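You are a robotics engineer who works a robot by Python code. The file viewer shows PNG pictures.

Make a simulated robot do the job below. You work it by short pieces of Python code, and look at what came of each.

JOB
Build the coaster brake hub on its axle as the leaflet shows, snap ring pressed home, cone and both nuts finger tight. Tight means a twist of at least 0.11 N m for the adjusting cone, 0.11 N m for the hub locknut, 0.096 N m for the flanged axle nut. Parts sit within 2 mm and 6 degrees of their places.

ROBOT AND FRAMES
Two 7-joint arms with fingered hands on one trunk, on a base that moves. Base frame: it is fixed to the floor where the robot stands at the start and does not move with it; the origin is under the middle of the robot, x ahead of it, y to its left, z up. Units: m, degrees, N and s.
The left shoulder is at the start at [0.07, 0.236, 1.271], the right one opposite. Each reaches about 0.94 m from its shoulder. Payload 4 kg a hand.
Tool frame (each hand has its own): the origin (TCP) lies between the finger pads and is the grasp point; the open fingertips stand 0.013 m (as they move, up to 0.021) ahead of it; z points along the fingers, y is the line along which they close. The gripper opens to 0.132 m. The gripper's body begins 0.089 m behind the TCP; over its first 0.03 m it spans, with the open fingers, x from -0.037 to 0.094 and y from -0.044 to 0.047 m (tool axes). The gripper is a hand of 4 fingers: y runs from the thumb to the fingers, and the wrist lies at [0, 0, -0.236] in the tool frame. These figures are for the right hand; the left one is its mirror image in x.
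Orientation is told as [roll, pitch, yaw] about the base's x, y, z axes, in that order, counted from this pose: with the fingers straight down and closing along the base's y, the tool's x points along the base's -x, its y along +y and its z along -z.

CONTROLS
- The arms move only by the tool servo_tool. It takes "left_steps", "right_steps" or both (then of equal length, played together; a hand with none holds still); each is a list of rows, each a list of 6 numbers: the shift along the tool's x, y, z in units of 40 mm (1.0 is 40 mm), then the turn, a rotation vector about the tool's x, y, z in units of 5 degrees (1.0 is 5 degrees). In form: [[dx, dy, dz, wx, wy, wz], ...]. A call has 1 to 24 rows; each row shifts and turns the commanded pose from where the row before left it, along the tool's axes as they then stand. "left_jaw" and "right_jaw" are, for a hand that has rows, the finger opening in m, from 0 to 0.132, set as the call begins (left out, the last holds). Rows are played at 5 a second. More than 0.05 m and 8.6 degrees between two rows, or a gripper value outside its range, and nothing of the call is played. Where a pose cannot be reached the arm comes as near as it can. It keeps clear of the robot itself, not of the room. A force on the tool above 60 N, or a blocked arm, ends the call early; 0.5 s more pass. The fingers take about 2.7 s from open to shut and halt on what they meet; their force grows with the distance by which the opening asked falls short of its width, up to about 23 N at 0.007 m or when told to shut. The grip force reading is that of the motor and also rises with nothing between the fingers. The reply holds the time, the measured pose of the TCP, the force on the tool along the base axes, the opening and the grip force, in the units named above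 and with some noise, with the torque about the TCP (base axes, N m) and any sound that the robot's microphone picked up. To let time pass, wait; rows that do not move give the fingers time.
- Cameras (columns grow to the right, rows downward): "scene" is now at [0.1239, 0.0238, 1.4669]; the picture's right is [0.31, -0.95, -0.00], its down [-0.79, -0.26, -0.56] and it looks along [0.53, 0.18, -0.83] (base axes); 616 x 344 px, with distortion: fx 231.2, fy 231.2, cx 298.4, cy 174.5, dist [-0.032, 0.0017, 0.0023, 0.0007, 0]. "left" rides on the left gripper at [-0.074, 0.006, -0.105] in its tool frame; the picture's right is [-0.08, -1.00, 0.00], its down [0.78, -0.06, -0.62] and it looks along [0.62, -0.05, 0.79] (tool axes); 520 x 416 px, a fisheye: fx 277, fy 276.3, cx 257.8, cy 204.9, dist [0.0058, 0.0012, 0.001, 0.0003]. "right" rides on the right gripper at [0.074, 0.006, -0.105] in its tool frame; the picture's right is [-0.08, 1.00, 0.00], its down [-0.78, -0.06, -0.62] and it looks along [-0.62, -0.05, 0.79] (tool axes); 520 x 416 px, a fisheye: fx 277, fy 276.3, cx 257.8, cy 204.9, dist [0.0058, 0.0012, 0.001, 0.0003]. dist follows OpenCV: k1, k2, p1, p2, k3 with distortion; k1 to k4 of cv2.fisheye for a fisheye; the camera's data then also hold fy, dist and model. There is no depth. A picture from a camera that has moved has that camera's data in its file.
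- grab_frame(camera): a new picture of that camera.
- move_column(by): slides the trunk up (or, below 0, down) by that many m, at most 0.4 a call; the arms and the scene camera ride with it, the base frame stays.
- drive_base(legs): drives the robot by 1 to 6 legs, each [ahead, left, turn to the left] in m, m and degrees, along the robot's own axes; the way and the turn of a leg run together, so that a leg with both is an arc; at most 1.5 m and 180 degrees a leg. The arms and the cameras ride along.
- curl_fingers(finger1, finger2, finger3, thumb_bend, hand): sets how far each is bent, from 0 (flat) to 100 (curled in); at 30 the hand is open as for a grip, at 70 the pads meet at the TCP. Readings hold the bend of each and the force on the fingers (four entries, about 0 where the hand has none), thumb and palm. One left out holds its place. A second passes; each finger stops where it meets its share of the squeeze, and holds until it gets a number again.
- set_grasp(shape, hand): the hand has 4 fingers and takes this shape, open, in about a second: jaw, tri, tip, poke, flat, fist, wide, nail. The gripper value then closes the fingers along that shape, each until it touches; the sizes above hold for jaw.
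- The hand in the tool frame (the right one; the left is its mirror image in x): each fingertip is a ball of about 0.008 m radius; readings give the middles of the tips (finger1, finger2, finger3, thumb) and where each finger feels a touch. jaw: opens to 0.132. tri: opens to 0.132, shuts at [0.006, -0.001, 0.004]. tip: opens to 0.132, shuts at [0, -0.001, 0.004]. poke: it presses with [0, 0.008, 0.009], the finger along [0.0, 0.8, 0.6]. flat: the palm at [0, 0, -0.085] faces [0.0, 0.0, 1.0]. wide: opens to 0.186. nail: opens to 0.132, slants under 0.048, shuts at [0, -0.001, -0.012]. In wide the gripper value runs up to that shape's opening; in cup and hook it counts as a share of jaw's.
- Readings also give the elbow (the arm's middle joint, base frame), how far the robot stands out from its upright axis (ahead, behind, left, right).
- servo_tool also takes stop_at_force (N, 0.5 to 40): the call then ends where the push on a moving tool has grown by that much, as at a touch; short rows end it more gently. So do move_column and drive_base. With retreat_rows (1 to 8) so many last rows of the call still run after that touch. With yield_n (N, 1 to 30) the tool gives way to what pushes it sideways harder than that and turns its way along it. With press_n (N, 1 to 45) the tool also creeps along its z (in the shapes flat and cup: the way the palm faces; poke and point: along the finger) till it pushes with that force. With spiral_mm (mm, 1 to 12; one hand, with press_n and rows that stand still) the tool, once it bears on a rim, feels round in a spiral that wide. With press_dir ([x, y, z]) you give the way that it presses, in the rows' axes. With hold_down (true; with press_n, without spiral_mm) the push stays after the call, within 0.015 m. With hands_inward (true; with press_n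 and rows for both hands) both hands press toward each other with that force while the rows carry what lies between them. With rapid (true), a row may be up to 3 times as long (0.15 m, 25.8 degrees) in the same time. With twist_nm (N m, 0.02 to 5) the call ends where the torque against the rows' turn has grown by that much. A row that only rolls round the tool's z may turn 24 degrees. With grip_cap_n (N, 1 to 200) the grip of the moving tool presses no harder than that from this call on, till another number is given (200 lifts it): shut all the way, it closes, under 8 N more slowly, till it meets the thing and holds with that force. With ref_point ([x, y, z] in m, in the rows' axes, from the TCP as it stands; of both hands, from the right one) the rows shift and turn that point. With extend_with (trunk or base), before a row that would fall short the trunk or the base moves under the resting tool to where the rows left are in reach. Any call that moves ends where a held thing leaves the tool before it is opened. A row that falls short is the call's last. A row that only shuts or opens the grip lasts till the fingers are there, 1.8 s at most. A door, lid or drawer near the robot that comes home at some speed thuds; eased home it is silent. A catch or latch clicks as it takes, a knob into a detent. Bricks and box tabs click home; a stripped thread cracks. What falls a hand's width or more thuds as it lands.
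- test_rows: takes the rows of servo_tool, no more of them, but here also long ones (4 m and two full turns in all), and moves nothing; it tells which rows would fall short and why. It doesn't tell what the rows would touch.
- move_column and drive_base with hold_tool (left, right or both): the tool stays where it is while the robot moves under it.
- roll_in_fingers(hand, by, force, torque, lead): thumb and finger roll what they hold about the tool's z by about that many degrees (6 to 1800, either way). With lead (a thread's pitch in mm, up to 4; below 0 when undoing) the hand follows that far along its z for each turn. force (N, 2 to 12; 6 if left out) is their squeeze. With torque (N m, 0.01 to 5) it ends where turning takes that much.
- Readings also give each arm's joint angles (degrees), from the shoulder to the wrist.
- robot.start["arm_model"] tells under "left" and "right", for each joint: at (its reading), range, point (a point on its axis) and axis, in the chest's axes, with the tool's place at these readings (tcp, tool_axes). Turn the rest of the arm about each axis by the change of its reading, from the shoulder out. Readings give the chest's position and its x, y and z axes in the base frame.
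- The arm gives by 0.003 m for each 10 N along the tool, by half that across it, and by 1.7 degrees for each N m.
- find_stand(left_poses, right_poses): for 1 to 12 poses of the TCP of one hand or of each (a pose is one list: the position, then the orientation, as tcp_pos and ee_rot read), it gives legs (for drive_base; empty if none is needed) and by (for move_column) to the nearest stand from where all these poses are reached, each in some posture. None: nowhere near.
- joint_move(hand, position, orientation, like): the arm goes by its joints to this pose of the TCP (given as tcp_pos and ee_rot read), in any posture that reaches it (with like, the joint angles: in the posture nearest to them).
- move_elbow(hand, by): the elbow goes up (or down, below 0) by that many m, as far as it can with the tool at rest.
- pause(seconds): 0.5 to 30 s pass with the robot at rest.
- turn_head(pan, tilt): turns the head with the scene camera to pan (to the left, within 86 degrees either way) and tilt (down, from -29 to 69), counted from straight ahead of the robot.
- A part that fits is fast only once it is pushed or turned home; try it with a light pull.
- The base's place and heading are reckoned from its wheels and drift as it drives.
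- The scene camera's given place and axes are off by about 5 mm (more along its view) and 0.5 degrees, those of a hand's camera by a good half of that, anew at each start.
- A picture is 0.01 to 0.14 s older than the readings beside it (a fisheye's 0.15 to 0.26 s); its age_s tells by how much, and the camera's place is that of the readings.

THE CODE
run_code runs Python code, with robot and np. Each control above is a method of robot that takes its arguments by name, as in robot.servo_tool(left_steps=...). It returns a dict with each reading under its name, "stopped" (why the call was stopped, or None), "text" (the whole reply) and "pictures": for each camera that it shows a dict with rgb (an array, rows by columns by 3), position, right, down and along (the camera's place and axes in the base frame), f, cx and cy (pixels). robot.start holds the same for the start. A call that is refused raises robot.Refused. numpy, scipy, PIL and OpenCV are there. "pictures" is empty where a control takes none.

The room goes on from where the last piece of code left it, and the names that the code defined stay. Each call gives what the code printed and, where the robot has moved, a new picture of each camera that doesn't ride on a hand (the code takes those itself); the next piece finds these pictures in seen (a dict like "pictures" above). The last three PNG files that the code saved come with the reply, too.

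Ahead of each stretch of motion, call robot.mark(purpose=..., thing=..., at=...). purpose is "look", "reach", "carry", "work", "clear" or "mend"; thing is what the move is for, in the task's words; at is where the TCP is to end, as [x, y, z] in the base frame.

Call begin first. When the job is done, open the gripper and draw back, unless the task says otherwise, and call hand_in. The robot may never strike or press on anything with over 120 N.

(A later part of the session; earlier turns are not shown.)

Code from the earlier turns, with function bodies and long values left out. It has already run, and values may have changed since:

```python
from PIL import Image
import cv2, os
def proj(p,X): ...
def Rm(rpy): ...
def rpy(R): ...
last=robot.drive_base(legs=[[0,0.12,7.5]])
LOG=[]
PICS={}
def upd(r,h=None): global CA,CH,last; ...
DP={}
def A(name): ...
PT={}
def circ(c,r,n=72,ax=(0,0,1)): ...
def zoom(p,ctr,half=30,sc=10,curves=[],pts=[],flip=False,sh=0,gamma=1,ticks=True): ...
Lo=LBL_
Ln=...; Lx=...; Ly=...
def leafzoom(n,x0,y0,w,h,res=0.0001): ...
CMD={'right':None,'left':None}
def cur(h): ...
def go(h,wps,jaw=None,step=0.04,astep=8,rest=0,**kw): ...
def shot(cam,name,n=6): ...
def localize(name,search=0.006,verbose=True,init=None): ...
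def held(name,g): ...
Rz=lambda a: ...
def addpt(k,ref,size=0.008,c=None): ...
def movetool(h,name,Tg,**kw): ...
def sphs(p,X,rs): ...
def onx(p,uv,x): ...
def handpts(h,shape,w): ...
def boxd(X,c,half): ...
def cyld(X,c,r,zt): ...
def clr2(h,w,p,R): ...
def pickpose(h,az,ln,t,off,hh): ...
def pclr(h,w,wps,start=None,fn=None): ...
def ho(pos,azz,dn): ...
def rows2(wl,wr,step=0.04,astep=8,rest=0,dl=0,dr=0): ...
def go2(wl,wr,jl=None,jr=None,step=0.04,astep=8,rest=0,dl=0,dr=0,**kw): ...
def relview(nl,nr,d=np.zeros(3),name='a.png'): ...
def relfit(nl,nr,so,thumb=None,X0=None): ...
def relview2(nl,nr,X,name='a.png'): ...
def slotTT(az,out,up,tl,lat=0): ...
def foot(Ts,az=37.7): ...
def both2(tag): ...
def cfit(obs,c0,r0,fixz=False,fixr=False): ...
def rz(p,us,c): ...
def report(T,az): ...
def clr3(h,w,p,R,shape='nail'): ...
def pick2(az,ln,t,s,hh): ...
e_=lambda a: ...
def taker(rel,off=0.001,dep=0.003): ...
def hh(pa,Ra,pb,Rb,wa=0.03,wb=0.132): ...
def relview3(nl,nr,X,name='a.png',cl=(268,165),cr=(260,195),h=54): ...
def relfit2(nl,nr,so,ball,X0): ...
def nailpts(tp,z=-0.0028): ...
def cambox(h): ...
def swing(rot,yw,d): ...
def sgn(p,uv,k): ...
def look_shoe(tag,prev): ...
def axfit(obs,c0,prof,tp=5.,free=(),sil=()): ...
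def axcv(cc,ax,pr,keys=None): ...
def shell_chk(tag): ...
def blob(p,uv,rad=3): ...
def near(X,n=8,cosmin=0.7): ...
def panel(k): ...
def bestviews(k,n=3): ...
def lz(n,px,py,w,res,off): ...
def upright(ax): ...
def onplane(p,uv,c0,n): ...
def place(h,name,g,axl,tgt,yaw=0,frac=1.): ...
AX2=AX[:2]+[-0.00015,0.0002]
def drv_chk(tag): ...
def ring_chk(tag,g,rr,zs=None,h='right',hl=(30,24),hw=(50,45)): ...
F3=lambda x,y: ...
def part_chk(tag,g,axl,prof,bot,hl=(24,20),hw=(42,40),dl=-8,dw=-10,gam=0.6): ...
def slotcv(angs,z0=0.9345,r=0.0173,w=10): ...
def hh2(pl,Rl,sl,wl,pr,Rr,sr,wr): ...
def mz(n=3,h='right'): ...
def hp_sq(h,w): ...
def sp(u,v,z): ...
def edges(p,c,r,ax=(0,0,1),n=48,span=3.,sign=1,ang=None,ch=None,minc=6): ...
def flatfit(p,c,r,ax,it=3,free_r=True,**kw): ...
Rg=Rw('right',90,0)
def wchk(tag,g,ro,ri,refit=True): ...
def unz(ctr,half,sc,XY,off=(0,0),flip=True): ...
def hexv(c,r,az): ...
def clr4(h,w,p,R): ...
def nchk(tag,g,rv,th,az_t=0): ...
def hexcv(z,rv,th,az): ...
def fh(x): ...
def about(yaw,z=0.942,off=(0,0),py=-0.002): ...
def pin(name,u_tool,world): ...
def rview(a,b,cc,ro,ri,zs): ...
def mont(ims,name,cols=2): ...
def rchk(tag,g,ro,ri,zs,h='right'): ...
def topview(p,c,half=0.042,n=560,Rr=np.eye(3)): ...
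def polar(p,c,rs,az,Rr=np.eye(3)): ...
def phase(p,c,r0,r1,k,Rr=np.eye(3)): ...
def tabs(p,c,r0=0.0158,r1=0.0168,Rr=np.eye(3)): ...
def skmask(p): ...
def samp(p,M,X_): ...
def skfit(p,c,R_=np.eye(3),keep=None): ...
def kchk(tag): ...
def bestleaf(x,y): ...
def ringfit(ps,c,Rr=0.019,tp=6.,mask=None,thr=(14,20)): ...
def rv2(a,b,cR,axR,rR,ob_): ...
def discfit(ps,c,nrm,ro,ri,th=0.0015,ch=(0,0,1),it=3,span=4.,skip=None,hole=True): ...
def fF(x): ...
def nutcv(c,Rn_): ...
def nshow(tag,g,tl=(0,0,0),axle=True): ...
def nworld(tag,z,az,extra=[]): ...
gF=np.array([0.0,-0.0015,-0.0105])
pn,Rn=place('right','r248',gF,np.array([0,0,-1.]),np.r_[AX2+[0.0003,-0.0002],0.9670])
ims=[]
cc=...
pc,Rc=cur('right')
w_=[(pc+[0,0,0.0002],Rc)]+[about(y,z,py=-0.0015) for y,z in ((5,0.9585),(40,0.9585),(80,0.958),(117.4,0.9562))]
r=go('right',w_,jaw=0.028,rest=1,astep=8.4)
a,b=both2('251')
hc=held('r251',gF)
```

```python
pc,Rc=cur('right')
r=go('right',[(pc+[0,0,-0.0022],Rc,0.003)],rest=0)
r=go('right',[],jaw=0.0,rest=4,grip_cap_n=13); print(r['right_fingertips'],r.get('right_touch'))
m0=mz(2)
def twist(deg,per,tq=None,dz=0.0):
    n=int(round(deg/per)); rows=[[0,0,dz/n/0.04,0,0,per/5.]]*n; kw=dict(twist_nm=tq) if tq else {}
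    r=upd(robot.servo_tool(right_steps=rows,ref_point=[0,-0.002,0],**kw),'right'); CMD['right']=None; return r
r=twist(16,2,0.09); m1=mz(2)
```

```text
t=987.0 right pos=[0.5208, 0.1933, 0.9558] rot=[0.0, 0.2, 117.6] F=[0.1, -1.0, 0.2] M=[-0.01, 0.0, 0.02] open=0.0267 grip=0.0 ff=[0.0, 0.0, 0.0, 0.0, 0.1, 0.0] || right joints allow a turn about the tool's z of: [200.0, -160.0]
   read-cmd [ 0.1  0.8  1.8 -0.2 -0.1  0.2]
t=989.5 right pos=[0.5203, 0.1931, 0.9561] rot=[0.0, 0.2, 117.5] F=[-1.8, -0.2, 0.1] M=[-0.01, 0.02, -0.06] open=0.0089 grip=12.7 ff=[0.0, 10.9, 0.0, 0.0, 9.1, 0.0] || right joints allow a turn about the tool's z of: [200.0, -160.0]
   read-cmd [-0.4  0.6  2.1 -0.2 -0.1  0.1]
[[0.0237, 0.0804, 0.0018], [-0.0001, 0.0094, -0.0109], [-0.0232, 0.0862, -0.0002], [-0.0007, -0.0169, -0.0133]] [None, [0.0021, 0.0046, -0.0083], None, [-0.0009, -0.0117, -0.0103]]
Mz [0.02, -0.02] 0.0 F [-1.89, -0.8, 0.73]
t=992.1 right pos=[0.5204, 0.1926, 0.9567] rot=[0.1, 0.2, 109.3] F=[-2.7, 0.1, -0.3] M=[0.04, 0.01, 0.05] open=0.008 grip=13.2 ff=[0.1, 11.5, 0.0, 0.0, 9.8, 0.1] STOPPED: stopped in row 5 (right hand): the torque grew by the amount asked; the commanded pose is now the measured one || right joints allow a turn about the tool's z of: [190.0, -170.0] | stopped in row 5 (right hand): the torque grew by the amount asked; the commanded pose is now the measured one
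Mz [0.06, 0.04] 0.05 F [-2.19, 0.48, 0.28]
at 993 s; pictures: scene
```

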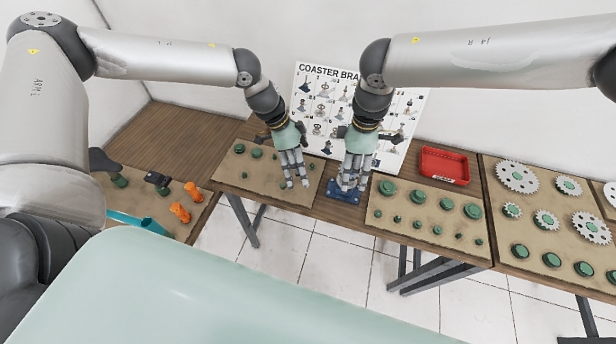

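```python
r=upd(robot.servo_tool(right_steps=[[0,0,0,0,0,0.2]]*3,ref_point=[0,-0.002,0],grip_cap_n=19,right_jaw=0.0),'right'); CMD['right']=None
m=mz(3); k=0
while m<0.15 and k<3:
    r=twist(3,1.5); m=mz(3); k+=1
print(r['right_fingertips'],r.get('right_touch'))
a,b=both2('252'); nworld('252',0.9655,117.4)
```

```text
t=993.9 right pos=[0.5202, 0.1927, 0.9572] rot=[0.0, 0.4, 106.9] F=[-1.9, 0.1, 1.5] M=[0.02, -0.06, 0.11] open=0.0073 grip=18.9 ff=[0.1, 17.4, 0.1, 0.0, 17.3, 0.1] || right joints allow a turn about the tool's z of: [190.0, -170.0]
Mz [0.1, 0.12, 0.1] 0.107 F [0.77, 1.23, 2.59]
t=996.0 right pos=[0.5192, 0.1915, 0.9558] rot=[0.0, 0.2, 103.5] F=[1.0, -0.6, 3.4] M=[-0.04, -0.06, 0.13] open=0.0064 grip=19.4 ff=[0.1, 17.7, 0.1, 0.0, 17.9, 0.1] || right joints allow a turn about the tool's z of: [190.0, -180.0]
Mz [0.13, 0.16, 0.11] 0.133 F [0.5, -1.29, 2.75]
t=998.1 right pos=[0.5192, 0.1916, 0.9558] rot=[0.0, 0.4, 100.8] F=[-0.1, 0.8, 2.2] M=[0.0, -0.06, 0.19] open=0.0068 grip=19.3 ff=[0.0, 18.1, 0.1, 0.0, 18.5, 0.0] || right joints allow a turn about the tool's z of: [190.0, -180.0]
Mz [0.17, 0.14, 0.14] 0.15 F [-0.92, 0.36, 2.4]
[[0.0233, 0.0778, 0.0046], [-0.0009, 0.0098, -0.0097], [-0.0227, 0.0876, -0.0012], [-0.0006, -0.0167, -0.0118]] [None, [-0.0029, 0.0046, -0.0049], None, [0.0025, -0.0108, -0.0058]]
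l252 31 [ 0.62  0.01 -0.88 -0.1  -0.   -0.06] +- [0.17 0.13 0.16 0.03 0.04 0.04] med 0.20
r252 24 [-0.23  1.07 -0.06 -0.16  0.05  0.03] +- [0.16 0.2  0.24 0.06 0.08 0.05] med 0.07
at 1000 s; pictures: scene, a.png
```

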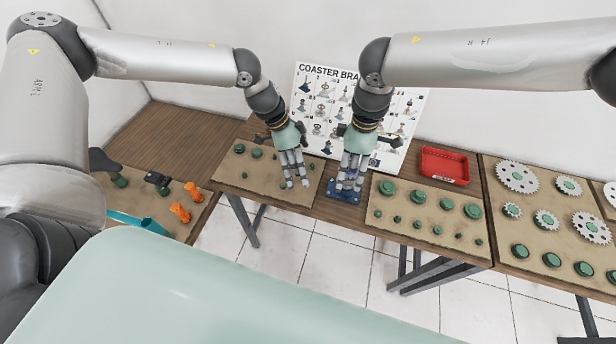

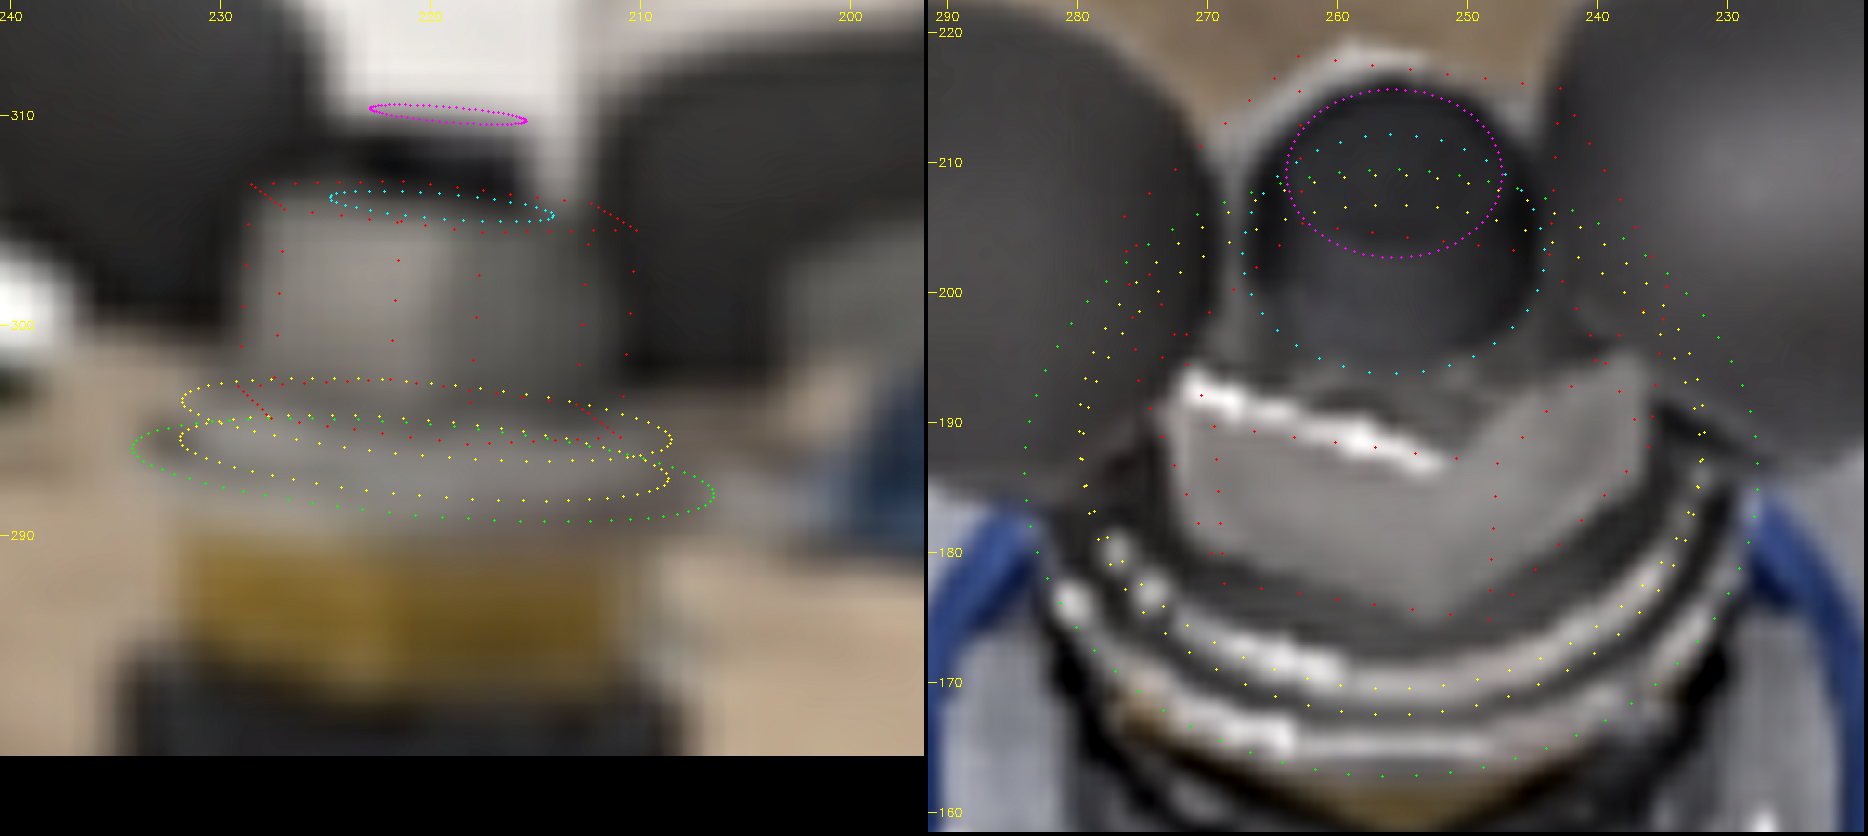

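```python
m=mz(5)
if m<0.135:
    r=twist(3,1.5); m=mz(3)
print(last['right_ee_rot'],[l.get('sound') for l in LOG[-25:] if l.get('sound')], [s for l in LOG[-40:] for s in l.get('text','').split('\n') if 'sound' in s.lower() or 'crack' in s.lower()])
```

```text
Mz [0.19, 0.16, 0.17, 0.12, 0.15] 0.158 F [-0.71, 0.62, 3.21]
[0.0, 0.4, 100.8] [] []
at 1002 s; pictures: scene
```

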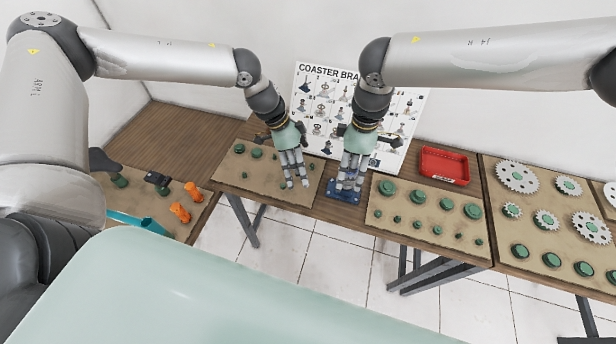

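```python
pc,Rc=cur('right')
robot.mark(purpose='clear',thing='flanged axle nut',at=[0.521,0.165,0.975])
w_=[(pc+[0,0,0.0001],Rc),(pc+[0,0,0.0002],Rc),(pc+[0,0,0.0004],Rc),(pc+[0,-0.002,0.010],Rc,0.006),(np.array([0.521,0.160,0.978]),Rg,0.02)]
r=go('right',w_,jaw=0.06,grip_cap_n=200,rest=1)
a,b=both2('253')
cv_=[circ(np.r_[AX2,0.954],0.0125,36),circ(np.r_[AX2,0.931],0.019,48)]
mont([zoom(a,proj(a,np.r_[AX2,0.905]),(55,85),6,[],flip=True,sh=0.7,gamma=.85),zoom(b,proj(b,np.r_[AX2,0.925]),(85,85),6,[],flip=True,sh=0.7,gamma=.85)],'a.png')
```

```text
t=1006.1 right pos=[0.5222, 0.1603, 0.9782] rot=[0.2, -0.4, 97.5] F=[0.3, -0.2, 0.3] M=[-0.03, 0.01, 0.02] open=0.0599 grip=0.0 ff=[0.1, 0.1, 0.0, 0.0, 0.0, 0.1] || right joints allow a turn about the tool's z of: [180.0, -180.0]
   read-cmd [ 1.2  0.3  0.2  0.4  0.3 -0.2]
l253 31 [ 0.76  0.2  -1.05 -0.11 -0.01 -0.05] +- [0.17 0.13 0.17 0.03 0.04 0.04] med 0.20
r253 25 [-0.03 -0.1   0.04  0.11  0.24 -0.11] +- [0.18 0.16 0.23 0.04 0.07 0.04] med 0.07
at 1006 s; pictures: scene, a.png
```

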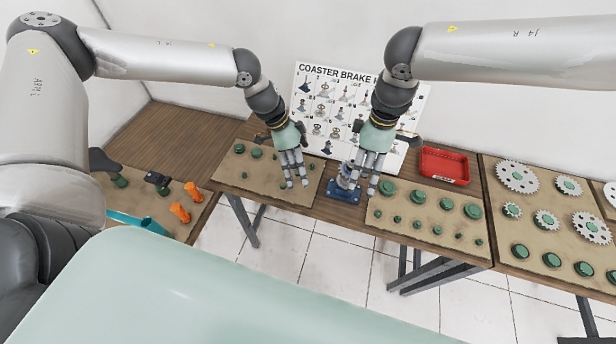

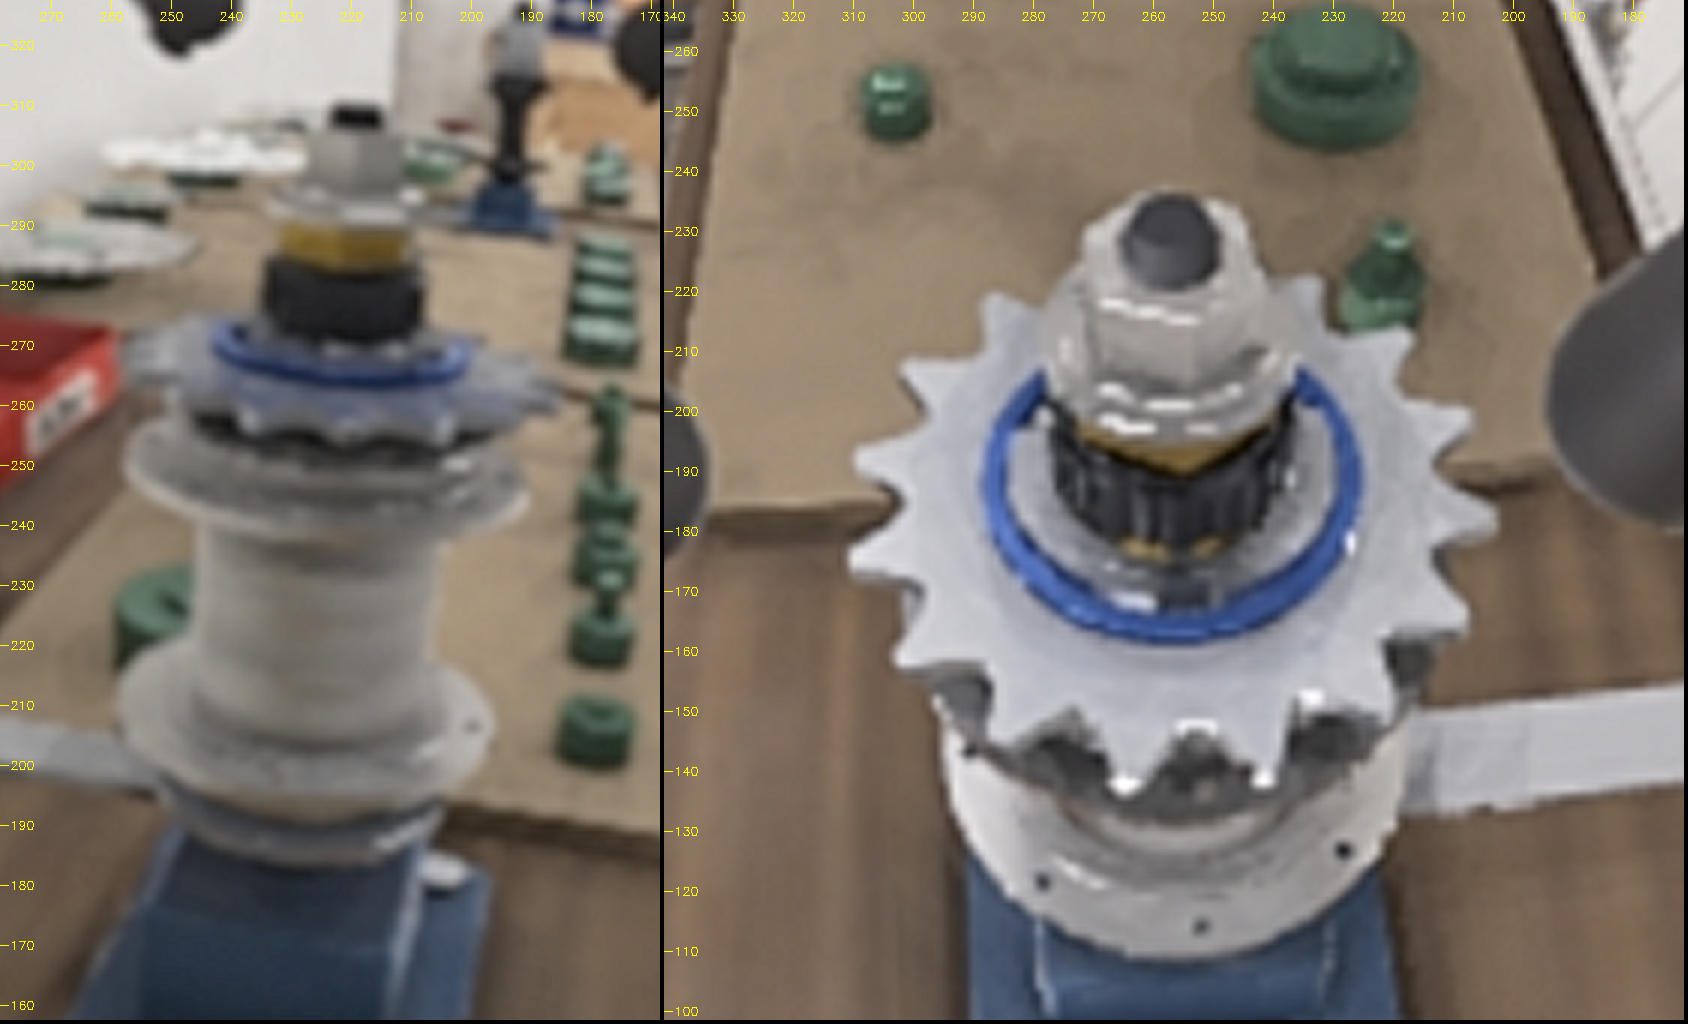

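```python
print(Lo,Lx,Ly,[k for k in PT if k.startswith('l')][:12])
W_=np.linalg.norm(PT['lBR']-PT['lBL']) if 'lBR' in PT else None; H_=np.linalg.norm(PT['lTL']-PT['lBL']) if 'lTL' in PT else None; print(W_,H_)
def best(x,y,k=4):
    Xc=Lo+Lx*x+Ly*y; o=[]
    for nm,p in PICS.items():
        if p.get('cam')=='scene' or nm not in DP: continue
        p=A(nm); v=Xc-p['position']; d=np.linalg.norm(v); u=proj(p,Xc)
        if v@p['along']>0 and 25<u[0]<495 and 25<u[1]<391: o.append((d/np.sqrt(abs(v@Ln)/d),nm))
    return sorted(o)[:k]
for x,y in ((0.05,0.2),(0.15,0.2),(0.25,0.2),(0.2,0.12)): print(x,y,best(x,y))
shot('scene','sEnd'); s_=PICS['sEnd']
Image.fromarray(cv2.resize(s_['rgb'][40:300,80:616],None,fx=3.5,fy=3.5,interpolation=cv2.INTER_CUBIC)).save('a.png')
p0=robot.start['pictures']['scene']['rgb']; Image.fromarray(cv2.resize(p0,None,fx=3,fy=3,interpolation=cv2.INTER_CUBIC)).save('b.png')
```

```text
[0.606  0.458  0.8044] [ 0.1326 -0.9912  0.    ] [0.4918 0.0658 0.8682] ['lBL', 'lBR']
0.41981627330859017 None
0.05 0.2 [(np.float64(0.21217589682027702), 'leafL'), (np.float64(0.30603305448195334), 'matL'), (np.float64(0.3739936539549273), 'ax1'), (np.float64(0.39846041474932603), 'r186')]
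0.15 0.2 [(np.float64(0.19657980471357292), 'leafL'), (np.float64(0.25904429581590077), 'leafRT'), (np.float64(0.27107367678805716), 'matL'), (np.float64(0.28752935768603116), 'leafR')]
0.25 0.2 [(np.float64(0.19334762088079302), 'leafRT'), (np.float64(0.204792942170263), 'leafR'), (np.float64(0.2556678302546332), 'leafL'), (np.float64(0.27413401558059736), 'r164')]
0.2 0.12 [(np.float64(0.228726834439264), 'leafL'), (np.float64(0.232920059235518), 'leafR'), (np.float64(0.25439162832483886), 'leafRT'), (np.float64(0.256623737868689), 'l44')]
at 1006 s; pictures: a.png, b.png
```

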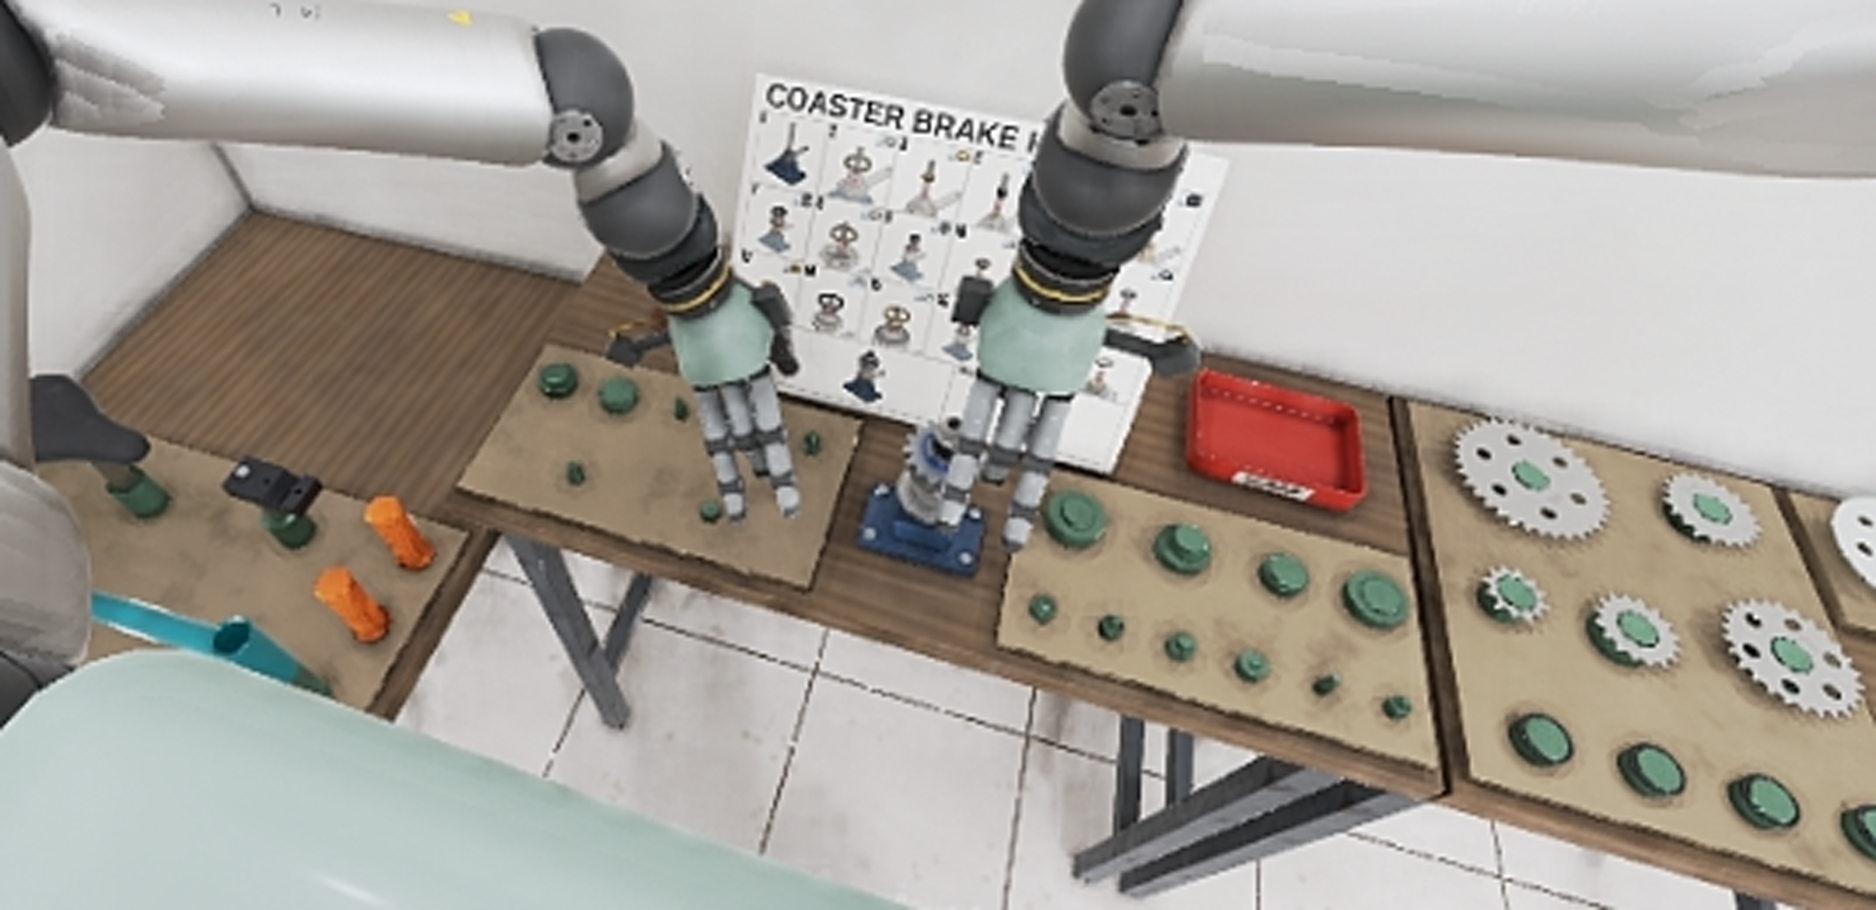

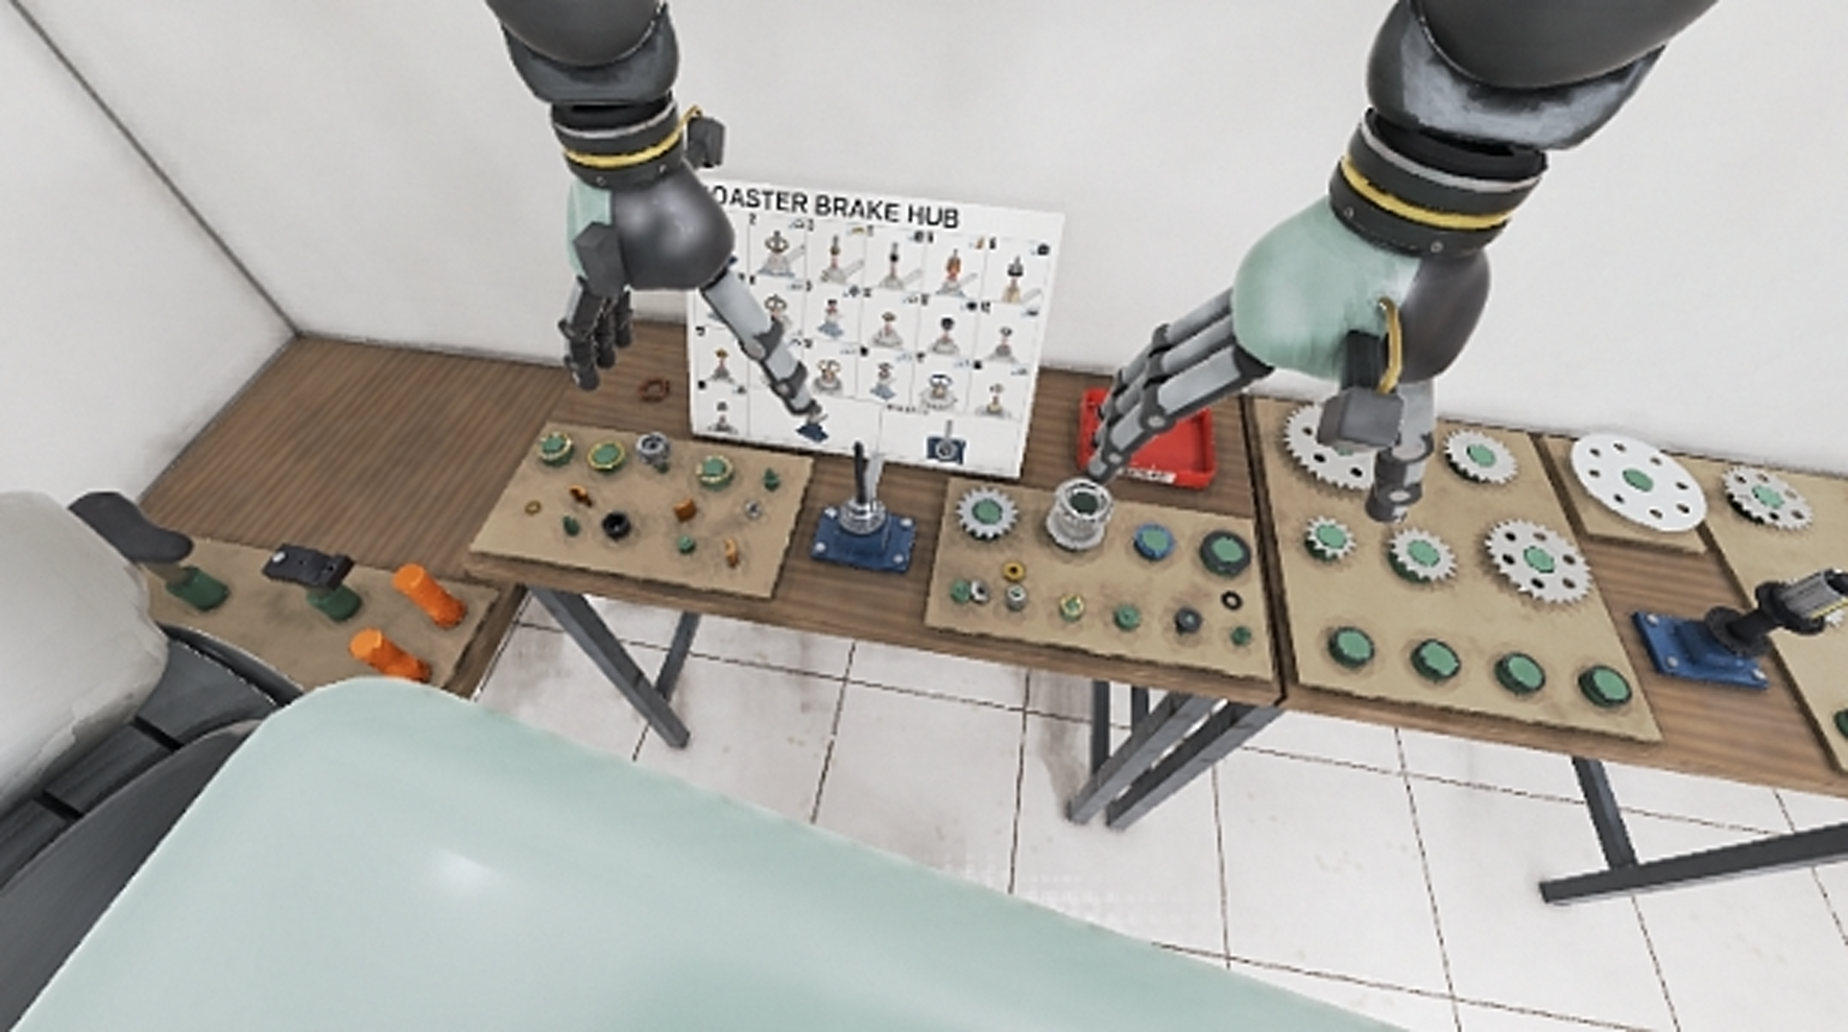

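```python
i1=leafzoom('leafL',0.0,0.0,0.23,0.20,0.00025); i2=leafzoom('leafR',0.19,0.0,0.23,0.20,0.00025)
mont([i1,i2],'a.png',2)
```

```text
at 1006 s; pictures: a.png
```

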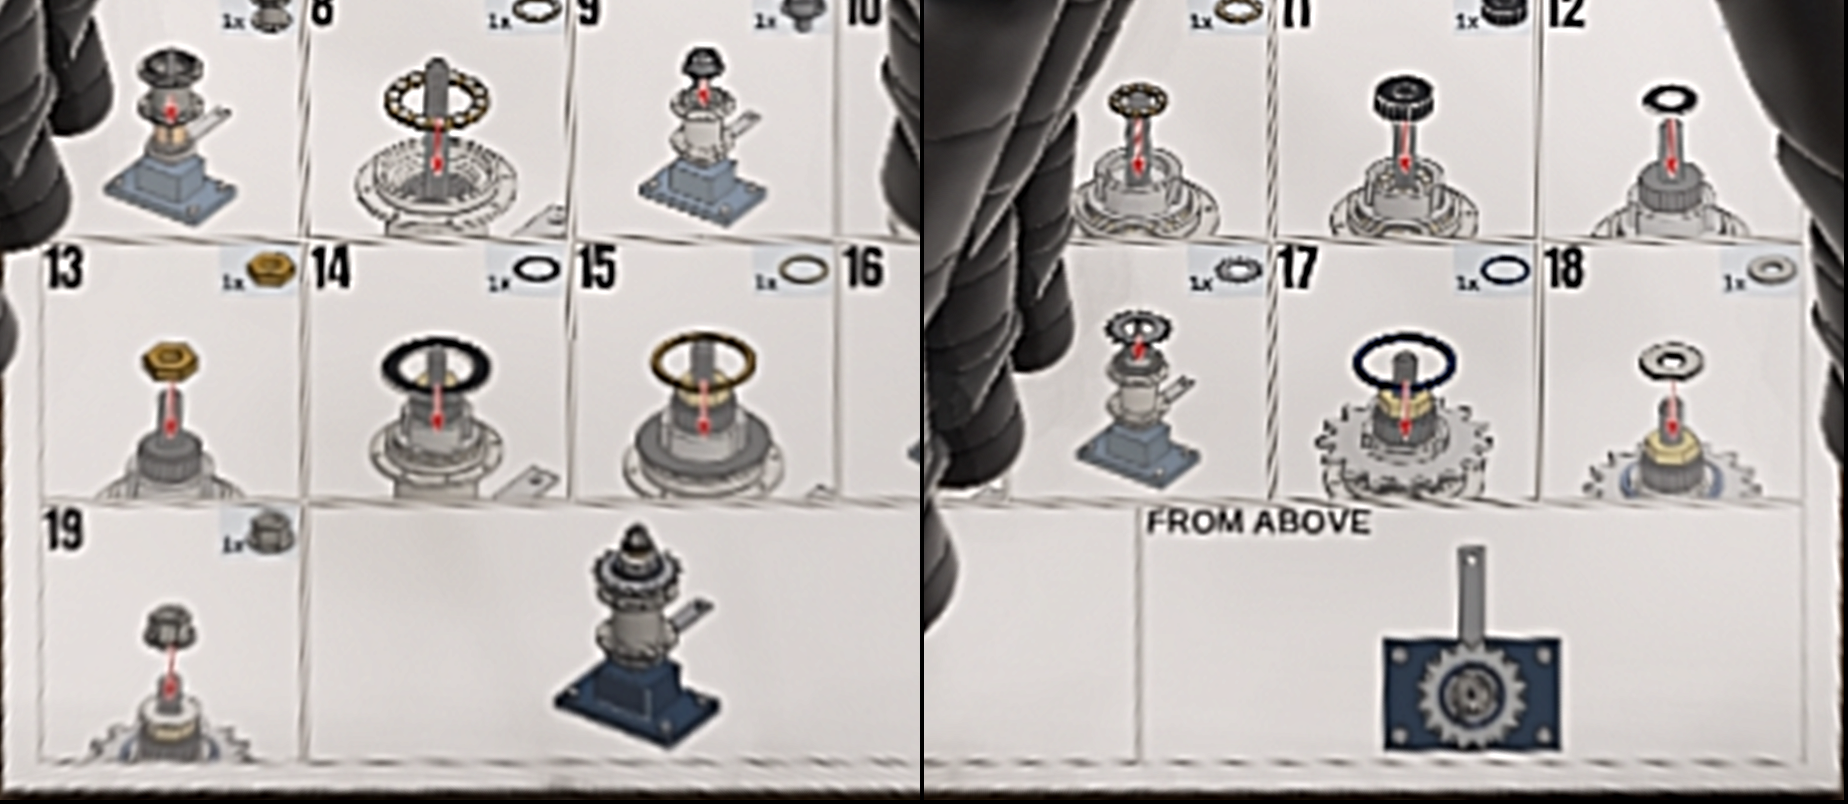

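```python
pl,Rl=cur('left'); pr,Rr=cur('right')
wl=[(np.array([0.475,0.375,1.02]),Rl,0.025)]; wr=[(np.array([0.490,0.060,1.05]),Rr,0.03)]
a_,b_=rows2(wl,wr,0.04,8,0,0,0); t_=robot.test_rows(left_steps=a_,right_steps=b_)['text']; print(t_[:200])
if 'every row is in reach' in t_ and 'short' not in t_:
    robot.mark(purpose='clear',thing='coaster brake hub',at=[0.490,0.060,1.05])
    r=go2(wl,wr,jl=0.098,jr=0.098,rest=1)
a,b=both2('254'); shot('scene','sEnd2'); s_=PICS['sEnd2']
mont([zoom(a,proj(a,np.r_[AX2,0.90]),(48,56),6,[],flip=True,sh=0.7,gamma=.85),zoom(b,proj(b,np.r_[AX2,0.90]),(48,56),6,[],flip=True,sh=0.7,gamma=.85),zoom(s_,[346,180],(48,56),6,[],sh=0.7)],'a.png',3)
```

```text
every row is in reach
left fingertips at the last pose, as now bent (base frame): [[0.372, 0.364, 1.02], [0.421, 0.353, 1.015], [0.384, 0.325, 1.04], [0.532, 0.393, 1.016]]
right fingertips at the las
t=1007.8 left pos=[0.4734, 0.3736, 1.0184] rot=[0.0, 24.0, 109.7] F=[0.1, 0.6, 0.3] M=[0.01, -0.03, -0.02] open=0.0985 grip=0.0 ff=[0.0, 0.1, 0.1, 0.0, 0.1, 0.0] || left joints allow a turn about the tool's z of: [160.0, -190.0] | right joints allow a turn about the tool's z of: [180.0, -170.0]
t=1007.8 right pos=[0.489, 0.0604, 1.0486] rot=[0.2, -0.4, 97.5] F=[0.7, -0.5, 0.1] M=[-0.02, -0.02, -0.01] open=0.0934 grip=0.0 ff=[0.1, 0.0, 0.0, 0.0, 0.0, 0.0] || left joints allow a turn about the tool's z of: [160.0, -190.0] | right joints allow a turn about the tool's z of: [180.0, -170.0]
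   read-cmd left [-1.6 -1.4 -1.6 -0.  -0.  -0. ]
   read-cmd right [-1.   0.4 -1.4  0.4  0.3 -0.2]
l254 40 [ 0.15  0.06 -2.06 -0.09 -0.03 -0.03] +- [0.23 0.17 0.19 0.03 0.05 0.04] med 0.14
r254 34 [ 0.81  0.93 -1.25  0.08  0.33 -0.08] +- [0.27 0.2  0.28 0.04 0.06 0.04] med 0.07
at 1008 s; pictures: scene, a.png
```

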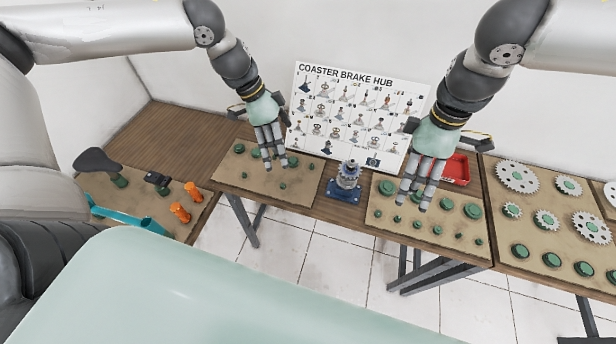

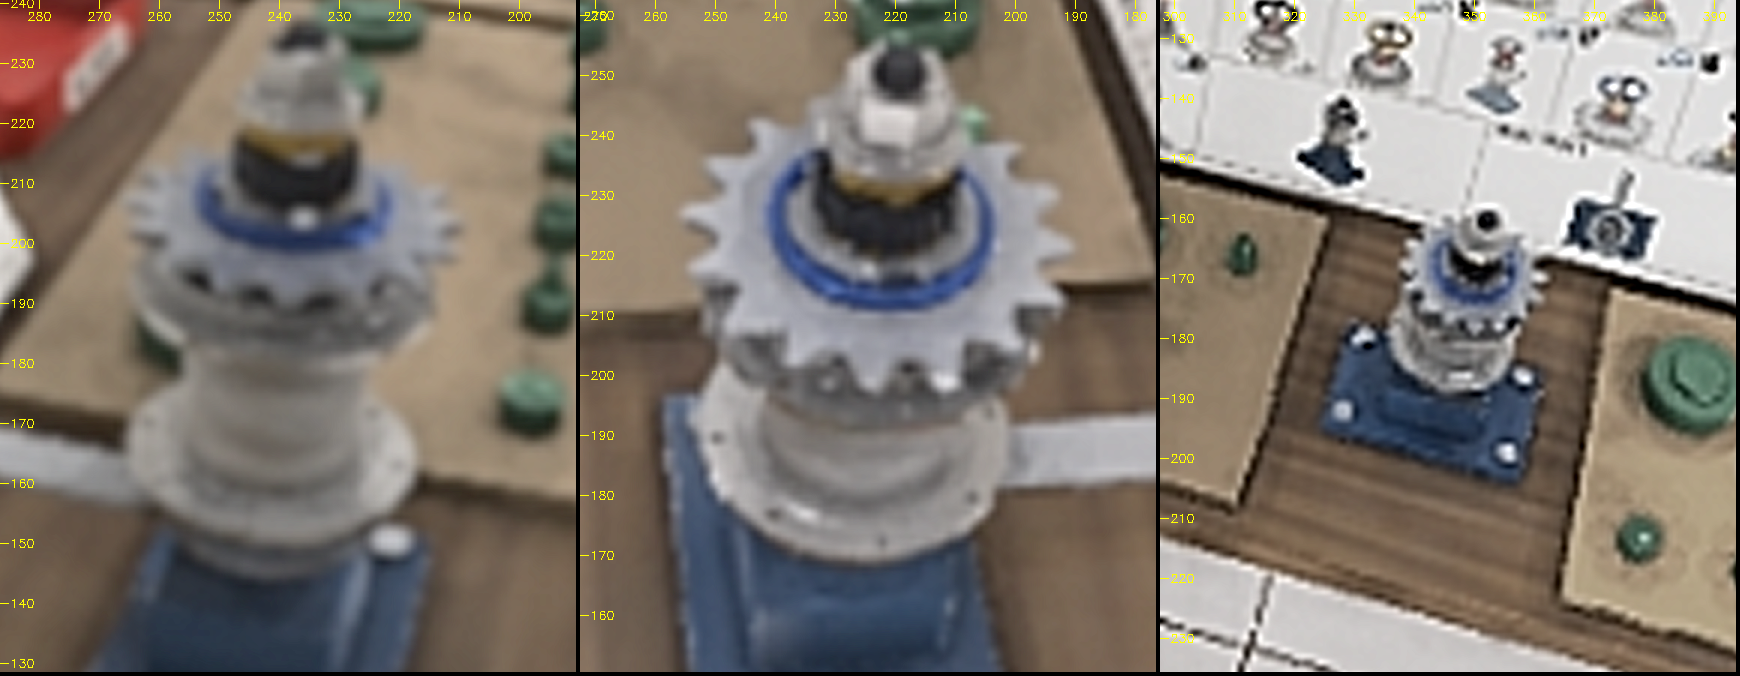

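Request:
hand_in()

```text
Handed in.
```

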